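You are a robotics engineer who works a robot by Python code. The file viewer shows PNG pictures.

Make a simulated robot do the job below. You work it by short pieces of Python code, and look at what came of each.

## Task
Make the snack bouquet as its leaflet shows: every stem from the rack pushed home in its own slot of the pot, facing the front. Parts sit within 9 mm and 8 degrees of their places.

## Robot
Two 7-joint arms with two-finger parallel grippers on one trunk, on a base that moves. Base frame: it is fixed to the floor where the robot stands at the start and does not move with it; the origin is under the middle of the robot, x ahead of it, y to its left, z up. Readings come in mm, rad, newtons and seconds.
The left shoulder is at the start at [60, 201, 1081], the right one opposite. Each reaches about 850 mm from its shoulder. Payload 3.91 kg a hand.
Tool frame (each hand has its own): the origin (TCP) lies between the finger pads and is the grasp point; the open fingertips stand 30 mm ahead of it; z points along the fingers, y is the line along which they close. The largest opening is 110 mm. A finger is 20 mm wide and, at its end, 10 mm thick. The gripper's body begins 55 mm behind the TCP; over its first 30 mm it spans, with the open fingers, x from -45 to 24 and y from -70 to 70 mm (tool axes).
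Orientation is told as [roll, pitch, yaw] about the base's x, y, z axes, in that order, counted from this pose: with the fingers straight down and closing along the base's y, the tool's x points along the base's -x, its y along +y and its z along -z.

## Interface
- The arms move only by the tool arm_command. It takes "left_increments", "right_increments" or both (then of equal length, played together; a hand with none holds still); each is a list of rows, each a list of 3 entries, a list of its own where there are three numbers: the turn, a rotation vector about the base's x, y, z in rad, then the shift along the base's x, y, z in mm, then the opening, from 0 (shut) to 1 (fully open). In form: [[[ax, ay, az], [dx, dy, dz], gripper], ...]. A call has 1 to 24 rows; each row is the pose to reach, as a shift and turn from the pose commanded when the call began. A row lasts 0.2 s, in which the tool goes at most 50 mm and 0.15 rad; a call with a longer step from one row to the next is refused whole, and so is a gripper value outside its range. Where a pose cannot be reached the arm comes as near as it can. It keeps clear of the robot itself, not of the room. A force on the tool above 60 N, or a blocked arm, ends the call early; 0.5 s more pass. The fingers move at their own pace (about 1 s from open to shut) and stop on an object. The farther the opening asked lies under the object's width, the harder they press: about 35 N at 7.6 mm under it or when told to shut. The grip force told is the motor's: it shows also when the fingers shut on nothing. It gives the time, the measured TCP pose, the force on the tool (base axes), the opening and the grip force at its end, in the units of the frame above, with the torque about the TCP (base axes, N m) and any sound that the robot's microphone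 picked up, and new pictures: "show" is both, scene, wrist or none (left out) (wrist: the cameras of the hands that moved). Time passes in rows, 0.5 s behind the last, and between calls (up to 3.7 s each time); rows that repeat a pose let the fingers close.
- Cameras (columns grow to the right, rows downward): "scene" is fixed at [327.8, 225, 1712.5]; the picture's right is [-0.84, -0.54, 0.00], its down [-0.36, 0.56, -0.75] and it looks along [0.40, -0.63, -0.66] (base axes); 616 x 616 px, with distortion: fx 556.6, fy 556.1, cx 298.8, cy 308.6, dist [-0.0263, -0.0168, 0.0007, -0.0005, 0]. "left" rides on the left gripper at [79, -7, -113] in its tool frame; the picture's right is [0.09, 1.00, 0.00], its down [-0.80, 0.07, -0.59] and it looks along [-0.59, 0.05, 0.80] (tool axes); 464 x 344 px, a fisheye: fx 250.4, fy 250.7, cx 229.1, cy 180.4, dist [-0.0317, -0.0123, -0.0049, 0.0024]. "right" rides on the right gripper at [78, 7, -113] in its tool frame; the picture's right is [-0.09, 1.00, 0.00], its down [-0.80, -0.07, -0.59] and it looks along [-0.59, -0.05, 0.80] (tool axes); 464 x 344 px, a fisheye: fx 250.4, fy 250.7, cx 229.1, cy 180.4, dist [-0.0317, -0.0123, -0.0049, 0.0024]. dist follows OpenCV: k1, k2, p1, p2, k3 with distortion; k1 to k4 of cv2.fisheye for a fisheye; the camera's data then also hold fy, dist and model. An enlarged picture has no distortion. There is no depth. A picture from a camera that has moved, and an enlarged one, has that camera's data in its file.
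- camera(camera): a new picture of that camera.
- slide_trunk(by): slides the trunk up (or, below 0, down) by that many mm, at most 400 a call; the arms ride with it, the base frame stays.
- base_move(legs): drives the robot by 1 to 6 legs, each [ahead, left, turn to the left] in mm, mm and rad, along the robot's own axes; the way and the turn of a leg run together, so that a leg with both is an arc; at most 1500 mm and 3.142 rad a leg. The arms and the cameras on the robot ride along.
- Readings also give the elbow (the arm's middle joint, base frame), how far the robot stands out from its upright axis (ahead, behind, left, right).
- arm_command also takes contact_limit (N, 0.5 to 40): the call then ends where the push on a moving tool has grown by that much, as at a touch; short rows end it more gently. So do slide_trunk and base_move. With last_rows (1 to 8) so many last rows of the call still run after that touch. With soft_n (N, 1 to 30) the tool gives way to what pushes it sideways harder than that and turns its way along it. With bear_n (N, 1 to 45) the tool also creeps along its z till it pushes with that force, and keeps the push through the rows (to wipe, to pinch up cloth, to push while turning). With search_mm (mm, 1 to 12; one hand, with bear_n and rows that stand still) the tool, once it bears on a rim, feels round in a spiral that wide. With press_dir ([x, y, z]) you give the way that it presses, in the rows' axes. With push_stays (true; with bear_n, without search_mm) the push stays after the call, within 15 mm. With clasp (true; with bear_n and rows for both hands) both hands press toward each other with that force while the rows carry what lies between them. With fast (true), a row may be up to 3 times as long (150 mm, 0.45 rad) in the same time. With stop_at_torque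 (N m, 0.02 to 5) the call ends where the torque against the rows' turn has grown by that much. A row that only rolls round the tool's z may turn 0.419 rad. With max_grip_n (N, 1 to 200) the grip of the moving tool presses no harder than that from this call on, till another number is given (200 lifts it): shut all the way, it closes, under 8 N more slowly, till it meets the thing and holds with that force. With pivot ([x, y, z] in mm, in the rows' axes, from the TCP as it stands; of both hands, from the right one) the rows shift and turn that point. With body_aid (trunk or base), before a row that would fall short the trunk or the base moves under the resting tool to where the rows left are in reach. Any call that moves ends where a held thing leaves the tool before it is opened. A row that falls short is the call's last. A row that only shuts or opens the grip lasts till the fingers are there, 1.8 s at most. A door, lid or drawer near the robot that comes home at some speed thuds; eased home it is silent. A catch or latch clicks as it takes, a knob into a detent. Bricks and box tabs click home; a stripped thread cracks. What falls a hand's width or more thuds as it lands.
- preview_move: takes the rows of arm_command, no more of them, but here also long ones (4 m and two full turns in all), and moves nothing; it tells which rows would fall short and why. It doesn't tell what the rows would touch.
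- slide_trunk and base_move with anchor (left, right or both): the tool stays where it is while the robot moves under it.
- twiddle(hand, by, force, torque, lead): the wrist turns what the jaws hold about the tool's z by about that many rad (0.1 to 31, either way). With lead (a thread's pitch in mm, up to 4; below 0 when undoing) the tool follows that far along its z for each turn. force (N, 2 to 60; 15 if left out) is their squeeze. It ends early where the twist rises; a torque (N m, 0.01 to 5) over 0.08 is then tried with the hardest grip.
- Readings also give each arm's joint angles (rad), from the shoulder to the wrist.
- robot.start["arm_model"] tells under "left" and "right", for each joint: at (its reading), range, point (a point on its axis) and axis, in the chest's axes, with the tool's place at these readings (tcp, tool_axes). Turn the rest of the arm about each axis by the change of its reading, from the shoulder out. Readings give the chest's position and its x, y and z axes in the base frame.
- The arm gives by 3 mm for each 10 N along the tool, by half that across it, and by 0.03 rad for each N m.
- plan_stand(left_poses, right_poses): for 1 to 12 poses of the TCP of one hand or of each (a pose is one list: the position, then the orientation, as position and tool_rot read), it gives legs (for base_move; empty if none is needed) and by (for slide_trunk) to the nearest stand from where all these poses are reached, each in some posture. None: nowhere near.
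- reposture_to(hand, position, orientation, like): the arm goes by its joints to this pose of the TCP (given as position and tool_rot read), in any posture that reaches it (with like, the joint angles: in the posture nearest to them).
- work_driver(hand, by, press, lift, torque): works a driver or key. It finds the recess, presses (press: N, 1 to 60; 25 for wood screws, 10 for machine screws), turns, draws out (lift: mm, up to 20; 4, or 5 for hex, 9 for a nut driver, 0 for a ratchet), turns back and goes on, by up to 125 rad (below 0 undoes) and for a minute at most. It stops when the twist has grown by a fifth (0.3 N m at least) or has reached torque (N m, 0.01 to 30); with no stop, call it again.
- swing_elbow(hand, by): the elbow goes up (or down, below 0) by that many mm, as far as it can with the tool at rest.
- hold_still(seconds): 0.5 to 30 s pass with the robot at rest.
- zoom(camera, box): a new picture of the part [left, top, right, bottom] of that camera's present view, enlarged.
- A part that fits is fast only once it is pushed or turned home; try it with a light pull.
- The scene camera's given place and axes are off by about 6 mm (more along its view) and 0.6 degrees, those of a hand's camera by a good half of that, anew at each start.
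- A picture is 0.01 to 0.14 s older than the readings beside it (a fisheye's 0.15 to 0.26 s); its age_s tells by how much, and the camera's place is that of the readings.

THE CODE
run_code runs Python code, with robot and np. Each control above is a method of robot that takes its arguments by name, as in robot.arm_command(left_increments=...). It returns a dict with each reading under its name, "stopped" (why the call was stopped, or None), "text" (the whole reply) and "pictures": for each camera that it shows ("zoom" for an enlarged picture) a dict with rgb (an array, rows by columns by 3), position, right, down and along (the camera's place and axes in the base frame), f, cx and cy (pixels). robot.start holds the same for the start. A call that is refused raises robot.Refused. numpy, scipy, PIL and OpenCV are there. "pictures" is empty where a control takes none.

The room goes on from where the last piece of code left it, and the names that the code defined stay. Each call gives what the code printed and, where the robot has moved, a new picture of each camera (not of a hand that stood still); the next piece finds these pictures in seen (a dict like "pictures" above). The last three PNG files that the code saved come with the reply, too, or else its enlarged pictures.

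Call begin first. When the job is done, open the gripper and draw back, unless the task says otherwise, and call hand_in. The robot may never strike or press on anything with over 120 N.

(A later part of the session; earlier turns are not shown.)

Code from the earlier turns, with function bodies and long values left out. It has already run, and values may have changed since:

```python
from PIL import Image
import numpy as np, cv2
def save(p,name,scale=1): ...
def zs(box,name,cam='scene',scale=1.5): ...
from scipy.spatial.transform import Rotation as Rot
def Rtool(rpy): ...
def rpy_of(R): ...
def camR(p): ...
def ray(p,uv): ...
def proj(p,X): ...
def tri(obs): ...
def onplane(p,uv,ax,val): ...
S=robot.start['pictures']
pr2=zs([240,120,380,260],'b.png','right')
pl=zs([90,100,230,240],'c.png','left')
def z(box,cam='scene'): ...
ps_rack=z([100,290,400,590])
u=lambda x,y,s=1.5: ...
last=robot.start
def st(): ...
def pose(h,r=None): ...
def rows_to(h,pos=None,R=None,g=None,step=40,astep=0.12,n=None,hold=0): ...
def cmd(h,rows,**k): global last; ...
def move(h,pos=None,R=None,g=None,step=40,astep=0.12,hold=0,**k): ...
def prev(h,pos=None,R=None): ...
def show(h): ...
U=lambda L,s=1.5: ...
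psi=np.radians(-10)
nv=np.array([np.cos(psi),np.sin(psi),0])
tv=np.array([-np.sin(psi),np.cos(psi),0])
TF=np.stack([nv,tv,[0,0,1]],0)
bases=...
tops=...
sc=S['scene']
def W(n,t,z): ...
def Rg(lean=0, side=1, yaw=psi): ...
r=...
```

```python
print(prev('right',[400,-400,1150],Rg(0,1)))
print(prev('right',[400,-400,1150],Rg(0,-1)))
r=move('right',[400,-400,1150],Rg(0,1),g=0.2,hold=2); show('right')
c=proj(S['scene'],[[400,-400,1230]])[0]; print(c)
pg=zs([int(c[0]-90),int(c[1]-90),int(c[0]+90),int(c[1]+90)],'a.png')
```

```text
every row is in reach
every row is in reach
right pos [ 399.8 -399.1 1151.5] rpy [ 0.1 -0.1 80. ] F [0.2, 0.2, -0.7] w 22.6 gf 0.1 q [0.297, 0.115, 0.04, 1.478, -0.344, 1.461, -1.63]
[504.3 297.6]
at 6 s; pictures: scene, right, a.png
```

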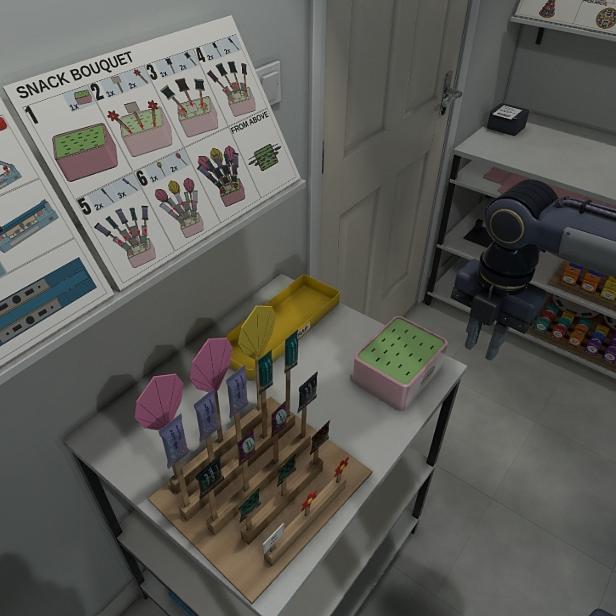

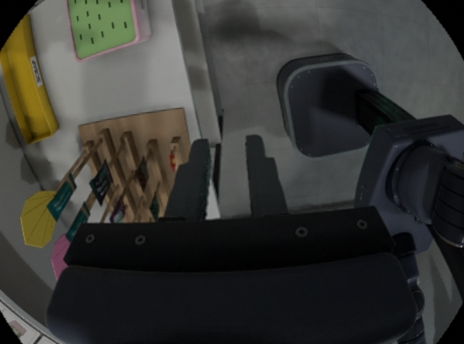

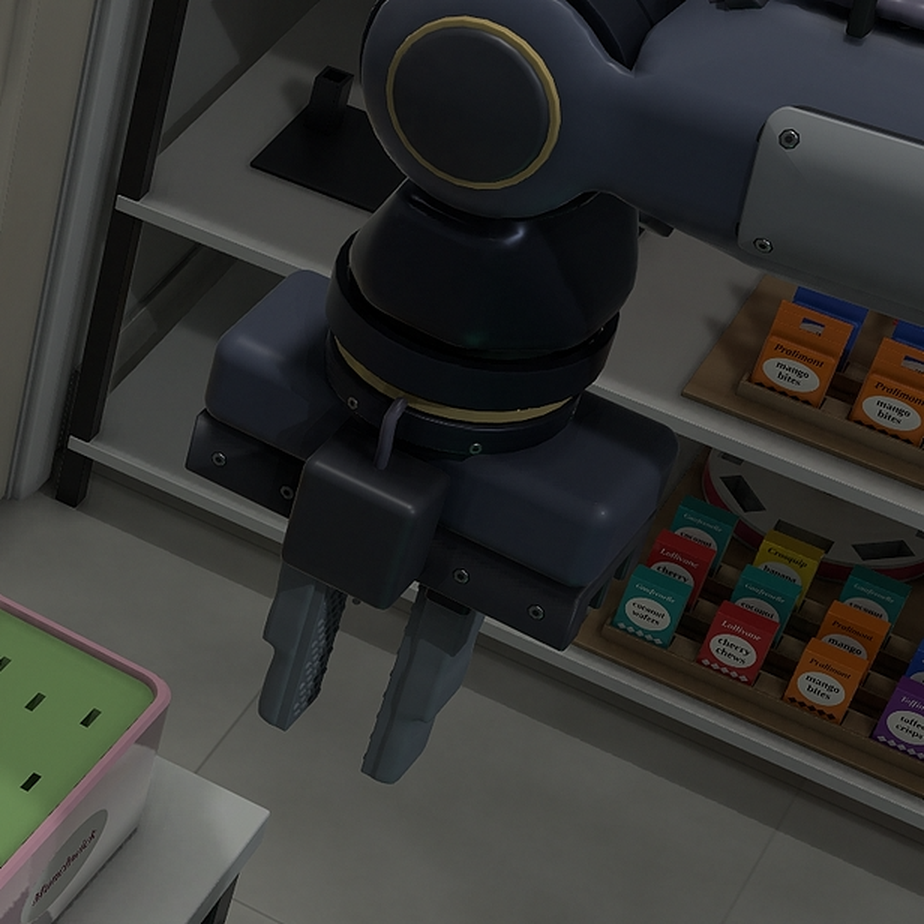

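```python
p0,Rc=pose('right')
def tool_plane(p,uv,ax,val):
    d=ray(p,uv)@Rc; o=(p['position']-p0)@Rc; t=(val-o[ax])/d[:,ax]; return o+d*t[:,None]
pc=seen['right']
for zz in (-55,-60,-65):
    print(zz,tool_plane(pg,U([(186,468),(568,650)]),2,zz).ravel(),tool_plane(pc,[(75,223),(377,207)],2,zz).ravel())
print('tips',tool_plane(pg,U([(262,715),(288,729),(363,772),(395,783)]),2,30).ravel(),tool_plane(pc,[(197,139),(208,140),(246,137),(259,135)],2,30).ravel())
print('base',onplane(pc,[(283,62),(279,100),(297,155),(372,66)],2,200))
AM=robot.start['arm_model']
def fk(h,q):
    m=AM[h]; R=np.eye(3); t=np.zeros(3); pts=[]
    for i in range(7):
        a=np.array(m['axis'][i]); a=a/np.linalg.norm(a); p=np.array(m['point'][i]); pts.append(R@p+t)
        Ri=Rot.from_rotvec(a*(q[i]-m['at'][i])).as_matrix()
        t=R@(p-Ri@p)+t; R=R@Ri
    return R@np.array(m['tcp'])+t, R@np.array(m['tool_axes']).T, np.array(pts)
p,R,pts=fk('right',last['right_joint angles']); print(p+last['chest position'],last['right_position'],np.degrees(rpy_of(R)))
print(np.linalg.norm(pts[3]-pts[1]),np.linalg.norm(pts[5]-pts[3]))
```

```text
-55 [-21.8 -64.6 -55.  -18.5  46.1 -55. ] [ 17.9 -62.9 -55.   16.8  55.6 -55. ]
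-60 [-27.5 -62.2 -60.  -24.3  47.4 -60. ] [ 22.9 -57.1 -60.   21.9  51.4 -60. ]
-65 [-33.3 -59.8 -65.  -30.1  48.7 -65. ] [ 27.9 -51.2 -65.   27.   47.2 -65. ]
tips [ -6.9 -30.4  30.   -6.8 -21.8  30.   -7.7   2.8  30.   -5.4  11.7  30. ] [  6.3 -21.6  30.    4.9 -14.6  30.    4.9   9.9  30.    5.7  18.4  30. ]
base [[ 202.9 -256.1  200. ]
 [ 254.5  -85.9  200. ]
 [ 211.8  222.3  200. ]
 [-236.  -183.5  200. ]]
[ 399.  -398.7 1153.6] [399.8, -399.1, 1151.5] [-0.2  0.  79.9]
337.98439313039836 311.9416291426396
at 6 s; pictures: none, as the robot has not moved
```

```python
last=robot.slide_trunk(by=55)
r=move('right',[300,-400,1230],Rg(0,1,yaw=np.radians(-35))); show('right')
last=robot.base_move(legs=[[0,0,0.524]]); print(last['stopped'],last['robot x, y, heading'])
print(last['text'])
```

```text
right pos [ 298.5 -402.9 1231.7] rpy [-0.4 -0.1 54.9] F [0.3, 0.7, 0.0] w 22.6 gf 0.0 q [0.337, -0.178, -0.007, 1.682, -0.332, 1.51, -1.306]
None [0.1, 2.2, 0.516]
clock: 10.3
left_position: [128.9, 420.3, 1220.7]
left_tool_rot: [0.001, 0.001, 0.519]
left_force: [-1.0, 0.7, 0.2]
left_ft_torque: [0.0, 0.0, 0.0]
left_width: 109.9
left_finger_force: 0.0
left_joint angles: [-0.405, -0.161, -0.323, 1.803, -0.4, 1.527, 0.112]
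left_elbow: [-158.9, 296.3, 1440.2]
right_position: [459.2, -202.2, 1231.9]
right_tool_rot: [-0.006, 0.002, 1.478]
right_force: [0.4, 0.5, -0.6]
right_ft_torque: [-0.01, 0.03, 0.02]
right_width: 22.6
right_finger_force: 0.0
right_joint angles: [0.337, -0.176, -0.007, 1.682, -0.333, 1.511, -1.306]
right_elbow: [152.7, -255.9, 1453.9]
trunk travel left (down, up): [-579.0, 11.0]
robot x, y, heading: [0.1, 2.2, 0.516]
stands out: [366.0, 287.0, 401.0, 488.0]
chest position: [0.5, 0.3, 1134.7]
chest axes: [[0.8688, 0.4951, -0.0007], [-0.4951, 0.8688, -0.0001], [0.0006, 0.0004, 1.0]]
at 10 s; pictures: scene, right, left
```

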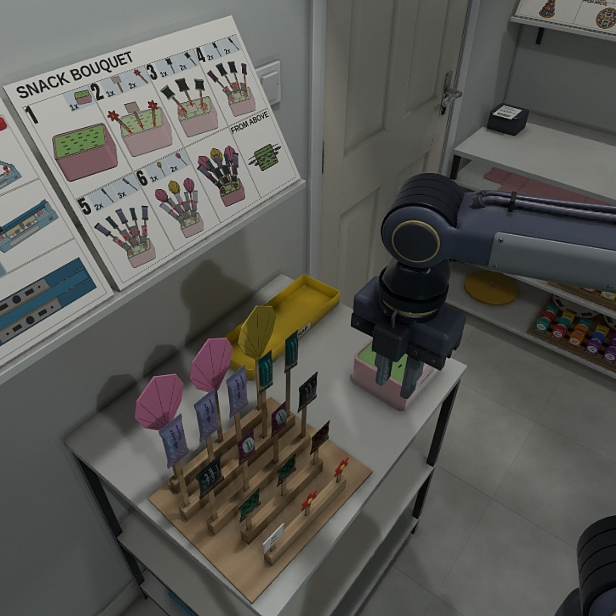

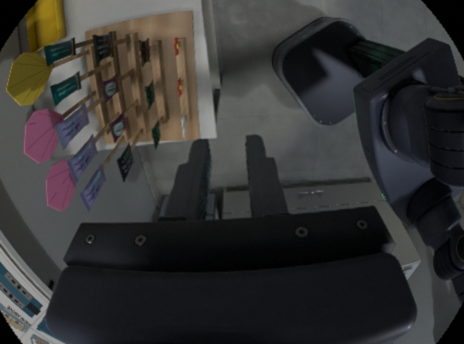

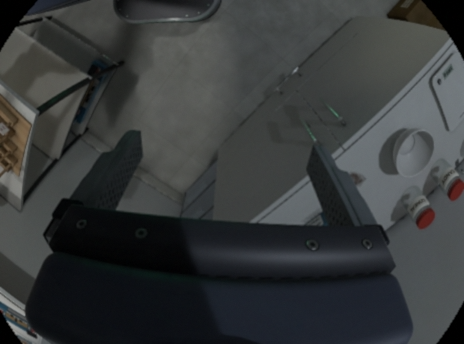

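```python
nt=np.array([0.9938,-0.1115,0])
pz=zs([255,0,375,130],'a.png','right')
for zz in (100,200,300):
    X=onplane(seen['right'],[(272,57),(275,47),(283,85),(300,105),(320,122)],2,zz); print(zz,X@nt)
print('table edge',onplane(seen['right'],[(203,0),(210,70),(217,137)],2,782)@nt)
```

```text
100 [281.7 265.3 227.1 132.3   8.5]
200 [297.1 282.  246.9 159.8  45.8]
300 [312.5 298.7 266.7 187.2  83.2]
table edge [527.2 526.5 526.1]
at 10 s; pictures: a.png
```

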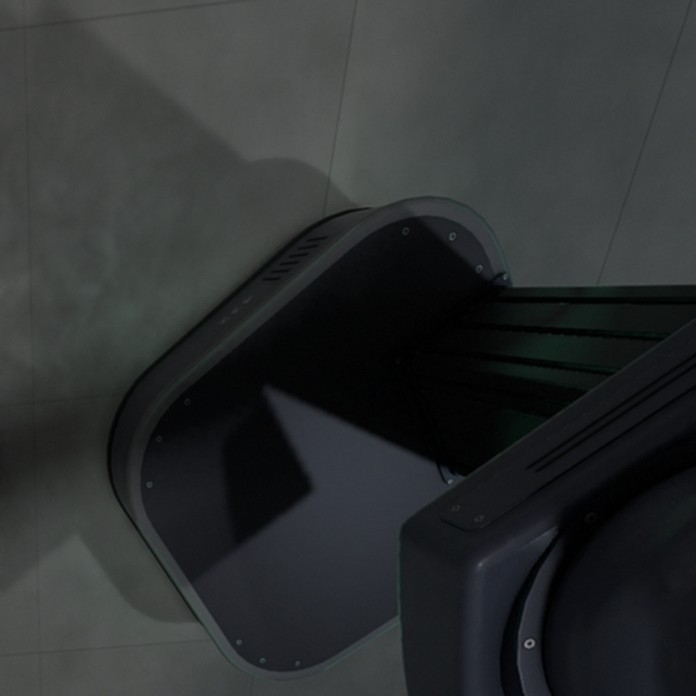

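```python
last=robot.base_move(legs=[[24,-261,0]]); print(last['text'])
```

```text
clock: 12.5
left_position: [279.8, 207.4, 1221.5]
left_tool_rot: [0.003, 0.004, 0.512]
left_force: [0.2, 0.4, 0.6]
left_ft_torque: [0.01, -0.01, -0.01]
left_width: 109.9
left_finger_force: 0.1
left_joint angles: [-0.405, -0.161, -0.321, 1.803, -0.4, 1.529, 0.113]
left_elbow: [-6.9, 84.2, 1441.6]
right_position: [606.9, -419.4, 1231.8]
right_tool_rot: [-0.007, 0.0, 1.47]
right_force: [-0.1, -0.2, -0.3]
right_ft_torque: [-0.02, -0.02, 0.04]
right_width: 22.6
right_finger_force: 0.1
right_joint angles: [0.337, -0.176, -0.007, 1.682, -0.332, 1.511, -1.306]
right_elbow: [297.2, -471.4, 1456.2]
trunk travel left (down, up): [-579.0, 11.0]
robot x, y, heading: [148.8, -211.8, 0.51]
stands out: [366.0, 287.0, 401.0, 489.0]
chest position: [147.9, -212.1, 1134.2]
chest axes: [[0.8721, 0.4893, -0.0007], [-0.4893, 0.8721, 0.0004], [0.0008, 0.0, 1.0]]
at 12 s; pictures: scene, right, left
```

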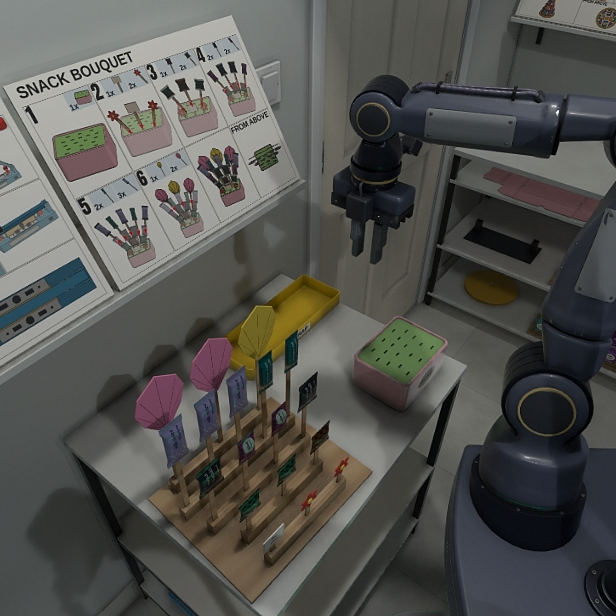

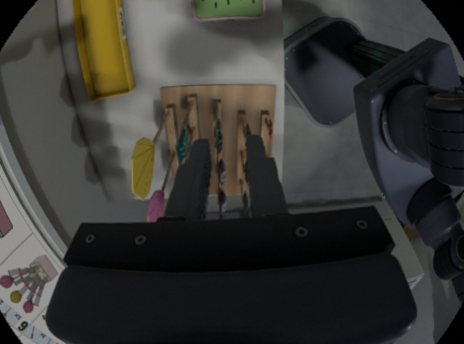

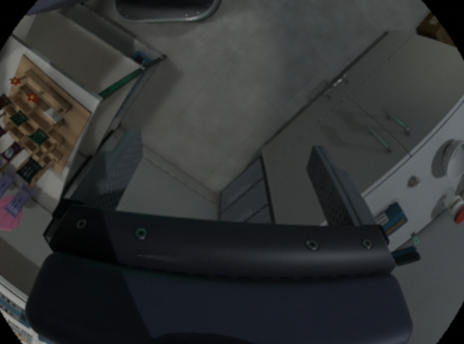

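```python
from scipy import ndimage as ndi
def slot_blobs(p,minA=15,thr=0.8):
    im=np.asarray(p['rgb']).astype(float); g=cv2.GaussianBlur(im,(0,0),1.0)
    green=(g[...,1]>g[...,0]*1.15)&(g[...,1]>g[...,2]*1.25)&(g[...,1]>50)
    lab,n=ndi.label(green); 
    if n==0: return []
    big=lab==(np.argmax(np.bincount(lab.ravel())[1:])+1)
    fill=ndi.binary_erosion(ndi.binary_fill_holes(big),iterations=3)
    G=im[...,1]; bg=cv2.medianBlur(G.astype(np.uint8),41).astype(float)
    dark=(cv2.GaussianBlur(G,(0,0),0.6)<thr*bg)&fill
    lab,n=ndi.label(dark); out=[]
    for i in range(1,n+1):
        m=lab==i
        if m.sum()<minA or (ndi.binary_dilation(m,iterations=2)&~fill).any(): continue
        ys,xs=np.nonzero(m); out.append((xs.mean(),ys.mean(),m.sum()))
    return out
ps_pot=z([348,308,452,412])
B=slot_blobs(ps_pot); print(len(B))
X=onplane(ps_pot,[b[:2] for b in B],2,854)
Y=X@TF.T; o=np.lexsort((-Y[:,1],np.round((Y[:,0]-Y[:,0].min())/23.5)))
print(np.c_[Y[o],[B[i][2] for i in o]])
slot0=X[o]
```

```text
18
[[ 637.5 -437.2  854.   298. ]
 [ 639.4 -486.1  854.   269. ]
 [ 641.4 -534.9  854.   259. ]
 [ 660.8 -443.2  854.   285. ]
 [ 662.5 -485.1  854.   253. ]
 [ 664.2 -527.   854.   257. ]
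 [ 683.5 -433.   854.   286. ]
 [ 684.8 -468.1  854.   258. ]
 [ 686.2 -500.4  854.   255. ]
 [ 687.5 -535.5  854.   246. ]
 [ 706.3 -427.1  854.   284. ]
 [ 707.5 -456.7  854.   265. ]
 [ 708.6 -483.3  854.   237. ]
 [ 709.6 -510.   854.   230. ]
 [ 710.9 -539.5  854.   248. ]
 [ 729.9 -442.7  854.   260. ]
 [ 731.6 -482.5  854.   237. ]
 [ 733.2 -522.   854.   236. ]]
at 12 s; pictures: 041_zoom.png
```

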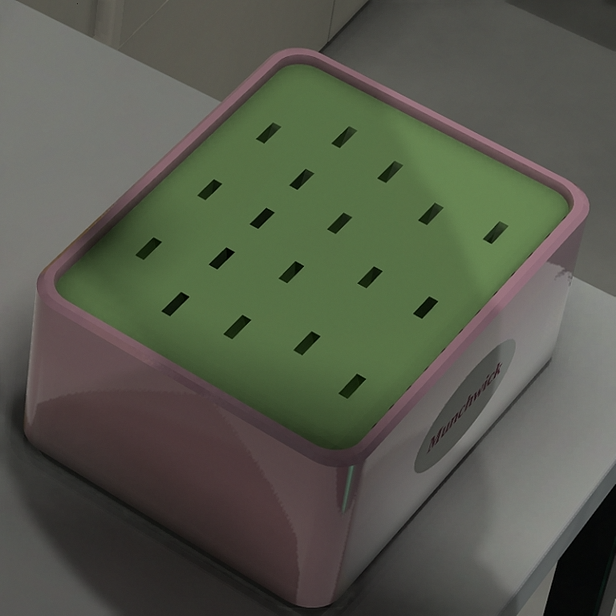

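```python
pyaw=np.radians(-7.7); Pc=slot0.mean(0); print(Pc)
def zoom_at(cam,X,half_mm=None,half_px=None,base=None):
    p=base or robot.camera(camera=cam)['pictures'][cam]
    c=proj(p,[X])[0]
    if half_px is None: half_px=half_mm*p['f']/np.linalg.norm(np.array(X)-p['position'])
    H,Wd=p['rgb'].shape[:2]; h=int(round(half_px))
    x0=int(np.clip(round(c[0])-h,0,Wd-2*h)); y0=int(np.clip(round(c[1])-h,0,H-2*h))
    return robot.zoom(camera=cam,box=[x0,y0,x0+2*h,y0+2*h])['pictures']['zoom']
def sheet(ps,name,cols=3,size=464):
    ims=[Image.fromarray(np.asarray(p['rgb'] if isinstance(p,dict) else p).astype(np.uint8)) for p in ps]
    ims=[i.resize((size,int(size*i.height/i.width)),Image.LANCZOS) for i in ims]
    rws=(len(ims)+cols-1)//cols; S_=Image.new('RGB',(cols*size,rws*size))
    for k,i in enumerate(ims): S_.paste(i,((k%cols)*size,(k//cols)*size))
    S_.save(name)
views=[]
def view_pose(R,off=(45,0,130)): return Pc-R@np.array(off,float)
plan=[(Rg(0,1,pyaw),(45,0,130)),(Rg(-22,1,pyaw),(45,0,130)),(Rg(20,1,pyaw),(45,0,140)),(Rg(0,1,pyaw),(45,0,240)),(Rg(0,1,pyaw+np.radians(-45)),(55,0,140)),(Rg(0,1,pyaw+np.radians(-90)),(55,0,140))]
for R,off in plan: print(view_pose(R,off),prev('right',view_pose(R,off),R))
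```

```text
[ 593.6 -596.3  854. ]
[ 599.6 -551.7  984. ] every row is in reach
[ 592.6 -603.2  991.4] every row is in reach
[ 605.6 -506.9  970.2] every row is in reach
[ 599.6 -551.7 1094. ] every row is in reach
[ 637.3 -562.9  994. ] every row is in reach
[ 648.1 -603.6  994. ] every row is in reach
at 12 s; pictures: scene
```

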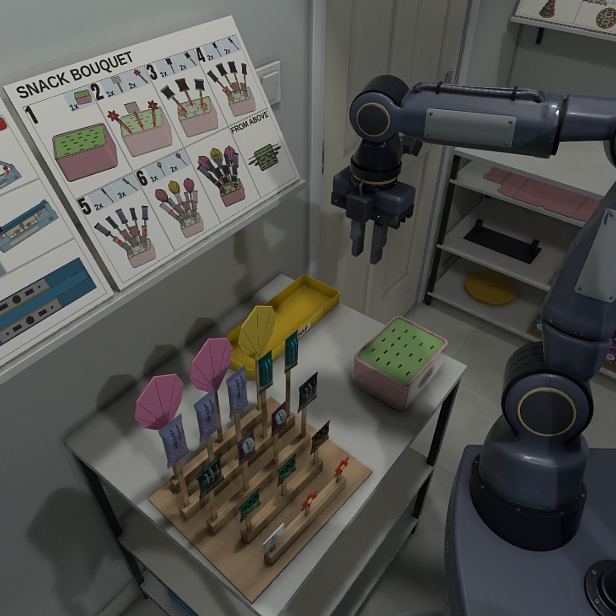

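```python
order=[3,0,2,1,4,5]
for i in order:
    R,off=plan[i]; move('right',view_pose(R,off),R,g=1.0,hold=1)
    last=robot.hold_still(seconds=0.5)
    p=zoom_at('right',Pc,half_mm=80); views.append(p); show('right'); print(len(slot_blobs(p)))
sheet(views,'a.png')
```

```text
right pos [ 596.  -549.9 1093.9] rpy [-0.1  0.  82.4] F [0.1, 0.6, -0.4] w 109.5 gf 0.0 q [0.545, -0.044, -0.401, 1.855, -0.251, 1.051, -1.784]
4
right pos [ 602.8 -553.6  984.8] rpy [ 0.1  0.  82.2] F [-0.4, 0.2, 0.4] w 109.5 gf 0.0 q [0.637, 0.215, -0.447, 1.951, -0.119, 0.695, -1.904]
4
right pos [ 604.5 -507.5  970. ] rpy [-0.1 19.9 82.3] F [0.3, 1.4, -0.2] w 109.5 gf 0.0 q [0.166, 0.323, -0.623, 2.096, -0.744, 0.639, -1.051]
19
right pos [ 593.9 -602.7  990.6] rpy [  0.  -22.1  82.5] F [-0.6, 0.3, 0.6] w 109.5 gf 0.0 q [1.065, 0.333, -0.337, 1.695, 0.368, 1.079, -2.517]
15
right pos [ 638.2 -561.9  995. ] rpy [ 0.2  0.1 37.1] F [-0.1, -0.1, -0.4] w 109.5 gf 0.1 q [0.536, 0.284, -0.55, 1.817, -0.038, 0.777, -1.157]
7
right pos [ 646.6 -603.8  993.7] rpy [-0.1  0.4 -7.4] F [-0.3, 0.1, 0.6] w 109.5 gf 0.1 q [0.536, 0.372, -0.688, 1.693, 0.119, 0.838, -0.576]
3
at 26 s; pictures: scene, right, a.png
```

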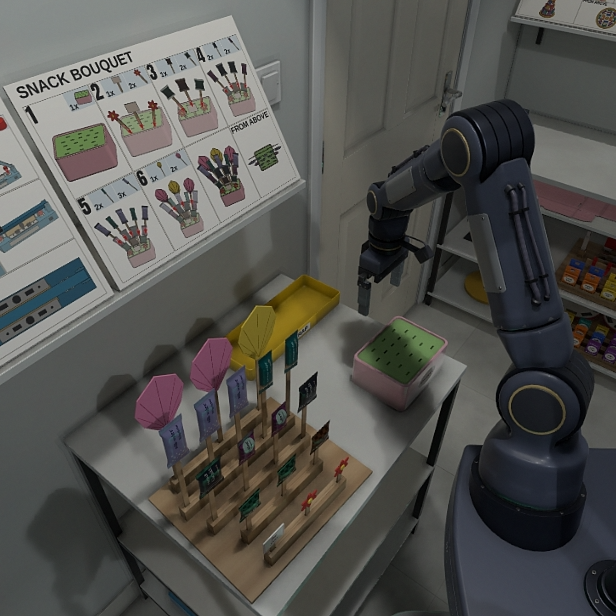

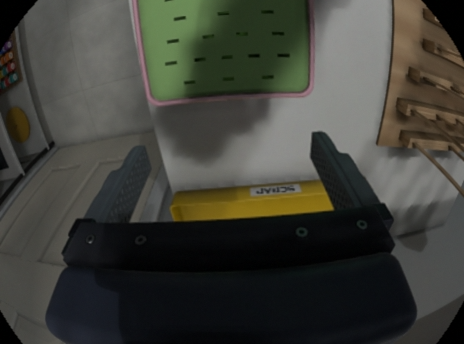

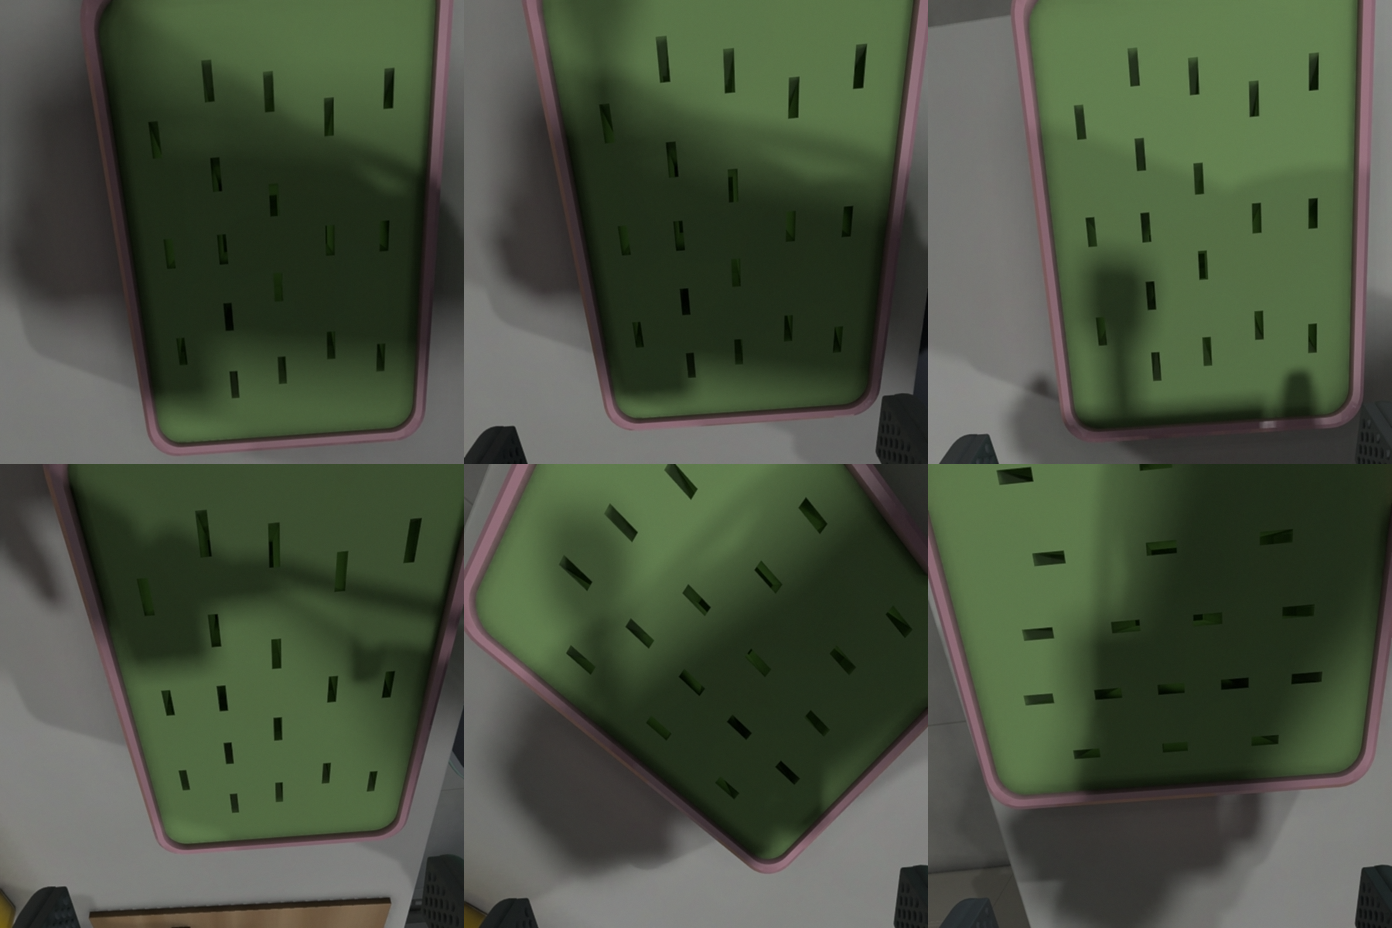

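```python
from scipy.optimize import least_squares
def slot_resp(p,k=31):
    im=np.asarray(p['rgb']).astype(np.float32)
    b=cv2.GaussianBlur(im[...,2]+0.5*im[...,0],(0,0),0.8)
    bg=cv2.morphologyEx(cv2.GaussianBlur(b,(0,0),1.0),cv2.MORPH_CLOSE,np.ones((k//2,k//2),np.uint8))
    return 1-b/np.maximum(bg,1)
def find_slots(p,X,yaw,L=12.,Wd=3.2,rad=16,rad2=4):
    resp=np.clip(slot_resp(p),0,0.35); H,Wi=resp.shape
    n_=np.array([np.cos(yaw),np.sin(yaw),0]); t_=np.array([-np.sin(yaw),np.cos(yaw),0])
    maps=[];ok=[];cs=proj(p,X)
    for x,c in zip(X,cs):
        q=proj(p,[x+a*t_*L/2+b*n_*Wd/2 for a,b in((1,1),(1,-1),(-1,-1),(-1,1))])-c
        m=int(np.abs(q).max())+6; ss=8
        t=np.zeros(((2*m+1)*ss,)*2,np.uint8); cv2.fillConvexPoly(t,np.round((q+m+0.5)*ss-0.5).astype(np.int32),255)
        t=cv2.resize(t,(2*m+1,)*2,interpolation=cv2.INTER_AREA).astype(np.float32)/255
        ring=cv2.dilate(t,np.ones((7,7)))-t; k=t/t.sum()-ring/ring.sum()
        S_=m+rad; pad=cv2.getRectSubPix(resp,(2*S_+1,2*S_+1),(float(c[0]),float(c[1])))
        maps.append(cv2.matchTemplate(pad,k.astype(np.float32),cv2.TM_CCORR))
        ok.append(m<c[0]<Wi-m and m<c[1]<H-m)
    tot=sum(m for m,o in zip(maps,ok) if o); gy,gx=np.unravel_index(np.argmax(tot),tot.shape); out={}
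    for i,(m,o) in enumerate(zip(maps,ok)):
        if not o: continue
        mk=np.full_like(m,-9); ys=slice(max(1,gy-rad2),min(2*rad,gy+rad2+1)); xs=slice(max(1,gx-rad2),min(2*rad,gx+rad2+1)); mk[ys,xs]=m[ys,xs]
        y,x=np.unravel_index(np.argmax(mk),m.shape)
        if m[y,x]<0.1: continue
        dx=0.5*(m[y,x-1]-m[y,x+1])/(m[y,x-1]-2*m[y,x]+m[y,x+1]-1e-9); dy=0.5*(m[y-1,x]-m[y+1,x])/(m[y-1,x]-2*m[y,x]+m[y+1,x]-1e-9)
        out[i]=cs[i]+[x-rad+np.clip(dx,-1,1),y-rad+np.clip(dy,-1,1)]
    return out
dets=[find_slots(p,slot0,pyaw,rad=45,rad2=7) for p in views]
ims=[]
for p,d in zip(views,dets):
    im=(np.clip(slot_resp(p),0,0.5)*500).astype(np.uint8); im=np.dstack([im]*3).copy()
    for i,c in d.items(): cv2.circle(im,(int(round(c[0])),int(round(c[1]))),2,(255,0,0),-1); cv2.putText(im,str(i),(int(c[0])+8,int(c[1])),0,0.4,(255,255,0))
    ims.append(im); print(len(d),np.mean([d[i]-proj(p,[slot0[i]])[0] for i in d],0),p['f'])
sheet(ims,'a.png')
```

```text
18 [32.7 11.6] 707.5
18 [31.9  9.2] 522.5
18 [29.9  5.4] 530.2
13 [31.7 14.6] 513.0
17 [ 23.7 -15.3] 529.2
15 [  3.4 -27.6] 530.2
at 26 s; pictures: a.png
```

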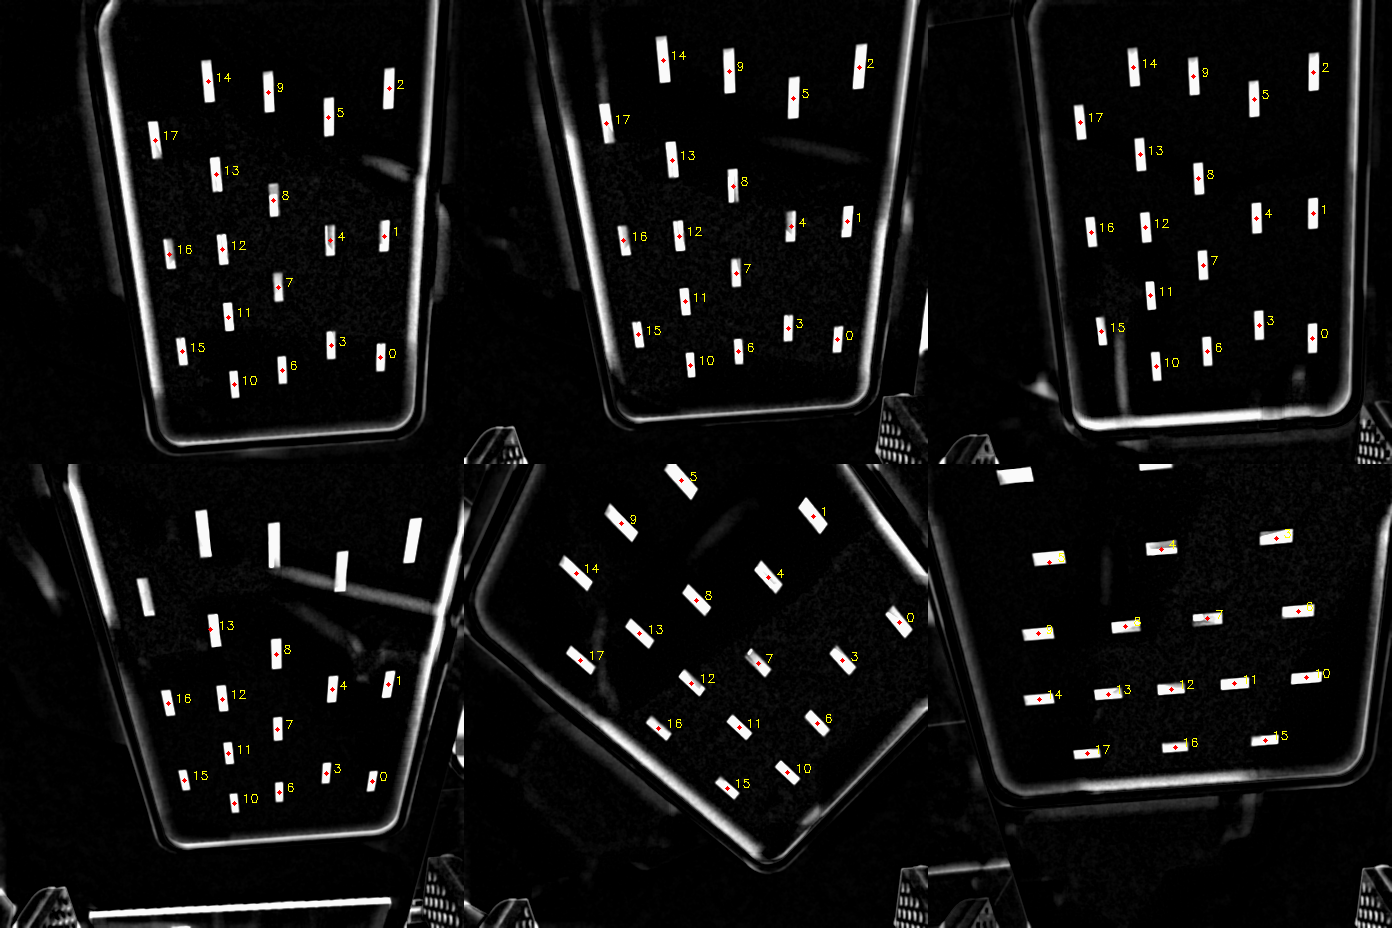

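```python
def corr(p,c,dv=None):
    q=dict(p); R=camR(p); pos=np.array(p['position'])+R@c[:3]; R=R@Rot.from_rotvec(c[3:6]).as_matrix()
    if dv is not None: pos=pos+dv[:3]; R=Rot.from_rotvec(dv[3:]).as_matrix()@R
    q['position']=pos; q['right'],q['down'],q['along']=R.T; return q
def pproj(p,X):
    c=(np.array(X,float).reshape(-1,3)-p['position'])@camR(p); return c[:,:2]/c[:,2:]*p['f']+[p['cx'],p['cy']]
def ba(views,dets,X0):
    nV=len(views)
    def unp(x): return x[:6],np.c_[x[6:42].reshape(18,2),np.full(18,x[42])],x[43:].reshape(nV,6)
    def res(x):
        c,X,dv=unp(x); r=[c[:3]/4,c[3:]/0.007,(dv[:,:3]/0.4).ravel(),(dv[:,3:]/0.0015).ravel()]
        for p,d,v in zip(views,dets,dv):
            ids=list(d); r.append((pproj(corr(p,c,v),X[ids])-np.array([d[i] for i in ids])).ravel()/0.4)
        return np.concatenate(r)
    s=least_squares(res,np.r_[np.zeros(6),X0[:,:2].ravel(),X0[0,2],np.zeros(6*nV)],loss='soft_l1',x_scale='jac')
    cov=np.linalg.inv(s.jac.T@s.jac); return unp(s.x),s,np.sqrt(np.diag(cov))
(cR,slots,dv),s,sd=ba(views,dets,slot0)
dets=[find_slots(corr(p,cR,v),slots,pyaw,rad=8,rad2=3) for p,v in zip(views,dv)]
(cR,slots,dv),s,sd=ba(views,dets,slots)
np.set_printoptions(precision=2)
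print('cam',cR[:3],np.degrees(cR[3:]),'sd',sd[:3],np.degrees(sd[3:6]),sd[6:8],sd[42]); print('rms',np.sqrt(np.mean(s.fun[42:]**2))*0.4)
print(np.c_[dv[:,:3],np.degrees(dv[:,3:])])
ROW=[[0,1,2],[3,4,5],[6,7,8,9],[10,11,12,13,14],[15,16,17]]
ang=[np.degrees(np.arctan2(*(-(slots[r[0]]-slots[r[-1]])[0],(slots[r[0]]-slots[r[-1]])[1]))) for r in ROW]; print(ang)
pyaw=np.radians(np.mean(ang)); PF=np.array([[np.cos(pyaw),np.sin(pyaw),0],[-np.sin(pyaw),np.cos(pyaw),0],[0,0,1]])
Pc=slots[[7,8]].mean(0); print(Pc); print((slots-Pc)@PF.T)
```

```text
cam [ 1.35  0.37 -4.15] [ 0.09 -0.48  0.  ] sd [0.81 1.09 1.42] [0.13 0.26 0.27] [0.67 0.61] 1.0773232311315086
rms 0.1158620138554464
[[-0.   -0.09 -0.08 -0.02 -0.   -0.02]
 [ 0.06  0.31 -0.3   0.05 -0.01  0.06]
 [-0.34 -0.    0.05 -0.02  0.07  0.05]
 [ 0.61 -0.17  0.05 -0.01 -0.06 -0.1 ]
 [-0.27  0.07  0.72  0.02  0.04 -0.  ]
 [ 0.1  -0.07 -0.14 -0.01 -0.02 -0.07]]
[np.float64(-8.686416145365353), np.float64(-8.675512812173212), np.float64(-8.61759153025589), np.float64(-8.65717854492204), np.float64(-8.587877983007289)]
[ 578.8  -592.03  860.  ]
[[-46.26  49.05   0.  ]
 [-46.33  -0.     0.  ]
 [-46.33 -49.07   0.  ]
 [-23.11  42.08   0.  ]
 [-23.13   0.01   0.  ]
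 [-23.15 -42.09   0.  ]
 [ -0.04  51.4    0.  ]
 [ -0.03  16.25   0.  ]
 [  0.03 -16.25   0.  ]
 [  0.01 -51.48   0.  ]
 [ 23.16  56.34   0.  ]
 [ 23.16  26.67   0.  ]
 [ 23.21  -0.01   0.  ]
 [ 23.18 -26.73   0.  ]
 [ 23.14 -56.36   0.  ]
 [ 46.29  39.8    0.  ]
 [ 46.41  -0.     0.  ]
 [ 46.37 -39.85   0.  ]]
at 26 s; pictures: none, as the robot has not moved
```

```python
pl0=z([0,0,310,310])
cr=ray(pl0,U([(77,325),(707,114),(883,530),(377,845)]))
def resl(x):
    R=Rot.from_rotvec(x[3:6]).as_matrix(); P=np.array([[0,0,0],[400,0,0],[400,x[6],0],[0,x[6],0]])@R.T+x[:3]
    return (P/np.linalg.norm(P,axis=1,keepdims=True)-cr).ravel()*1000
ex=np.array([-0.11,-0.99,0]); ey=np.array([-0.4,0.04,-0.9]); ey-=ex*(ex@ey)
Ri=np.stack([ex/np.linalg.norm(ex),ey/np.linalg.norm(ey),np.cross(ex,ey)/np.linalg.norm(np.cross(ex,ey))],1)
sl=least_squares(resl,np.r_[cr[0]*800,Rot.from_matrix(Ri).as_rotvec(),280]); print(sl.x,sl.fun)
RL=Rot.from_rotvec(sl.x[3:6]).as_matrix(); OL=sl.x[:3]+pl0['position']; HL=sl.x[6]; print(RL)
def panel(i,j,res=9):
    x0,x1,y0,y1=j*100,(j+1)*100,i*HL/2,(i+1)*HL/2
    xs,ys=np.meshgrid(np.arange(x0,x1,1/res),np.arange(y0,y1,1/res)); P=OL+xs[...,None]*RL[:,0]+ys[...,None]*RL[:,1]
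    c=proj(S['scene'],[P[0,0],P[0,-1],P[-1,0],P[-1,-1]]); m=c.mean(0); h=int(max(np.ptp(c,axis=0))/2+3)
    p=z([int(max(0,m[0]-h)),int(max(0,m[1]-h)),int(max(0,m[0]-h))+2*h,int(max(0,m[1]-h))+2*h])
    uv=pproj(p,P.reshape(-1,3)).reshape(xs.shape+(2,)).astype(np.float32)
    return cv2.remap(np.asarray(p['rgb']).astype(np.uint8),uv[...,0],uv[...,1],cv2.INTER_CUBIC)
PN={(i,j):panel(i,j) for i in (0,1) for j in range(4)}
for k,nm in (((0,0),'a.png'),((0,1),'b.png'),((0,2),'c.png')): Image.fromarray(cv2.convertScaleAbs(PN[k],alpha=1.6)).save(nm)
print(PN[0,0].shape)
```

```text
[ 662.76 -391.19 -269.23   -1.52    1.66   -0.96  256.07] [ 0.13  0.23 -0.01 -0.15 -0.13  0.01  0.1   0.13 -0.11 -0.09 -0.23  0.08]
[[-0.08 -0.5   0.86]
 [-1.    0.05 -0.07]
 [-0.01 -0.87 -0.5 ]]
(1153, 900, 3)
at 26 s; pictures: a.png, b.png, c.png
```

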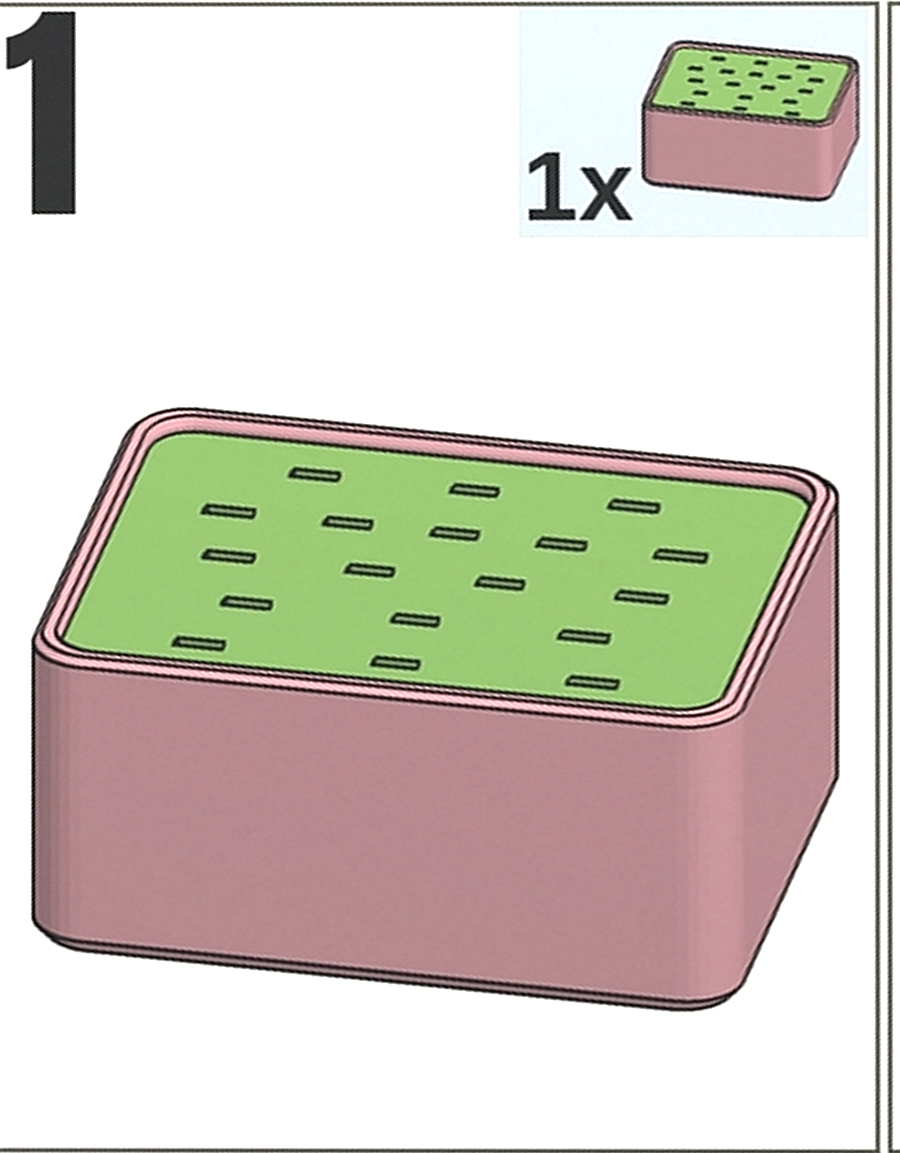

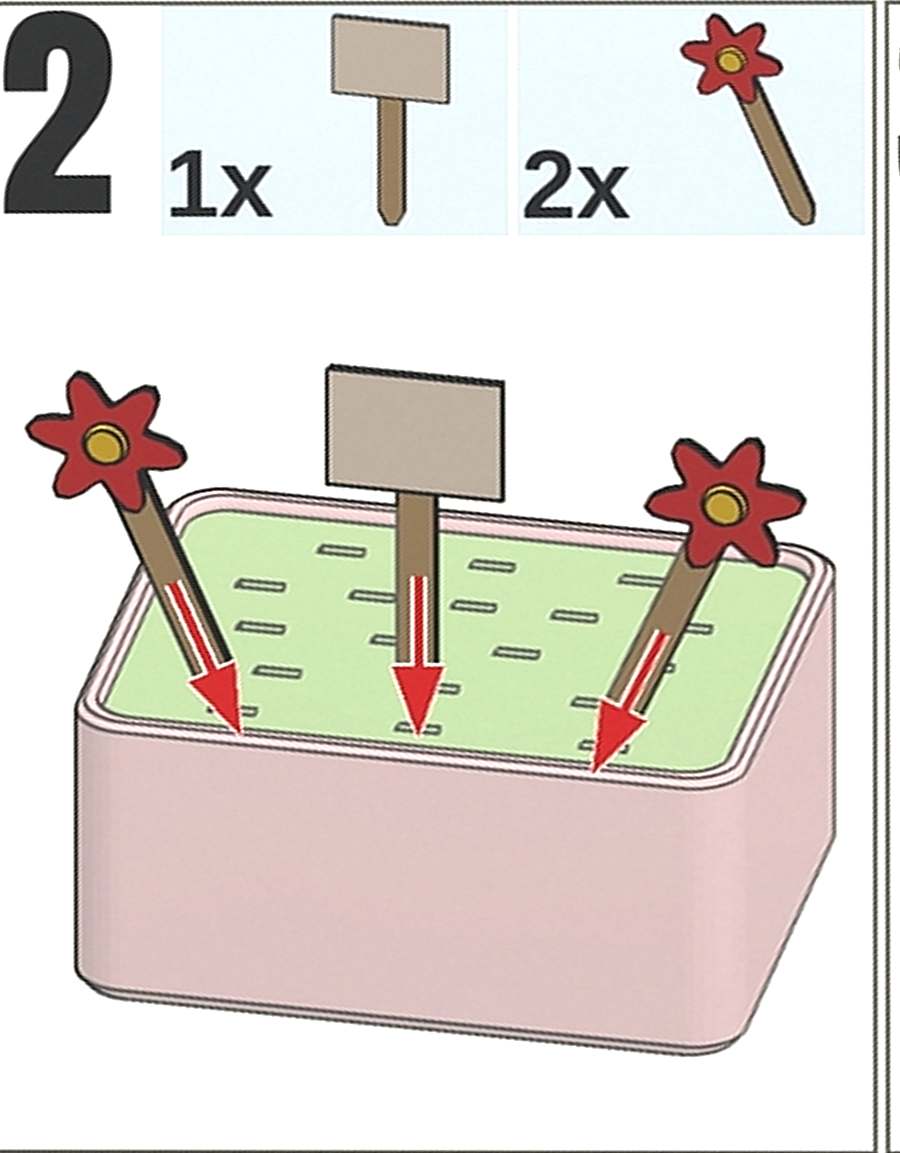

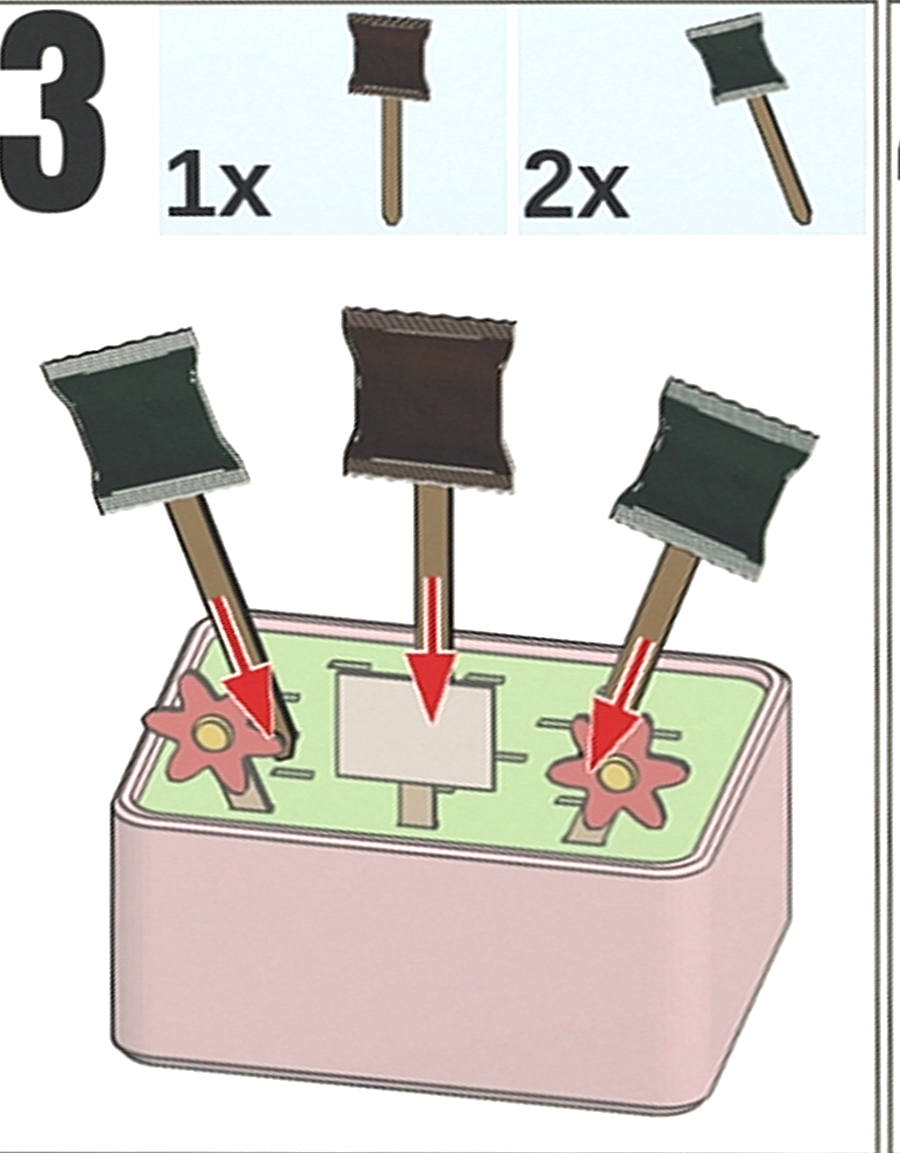

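```python
for k,nm in (((0,3),'a.png'),((1,0),'b.png'),((1,1),'c.png')): Image.fromarray(cv2.convertScaleAbs(PN[k],alpha=1.6)).save(nm)
```

```text
at 26 s; pictures: a.png, b.png, c.png
```

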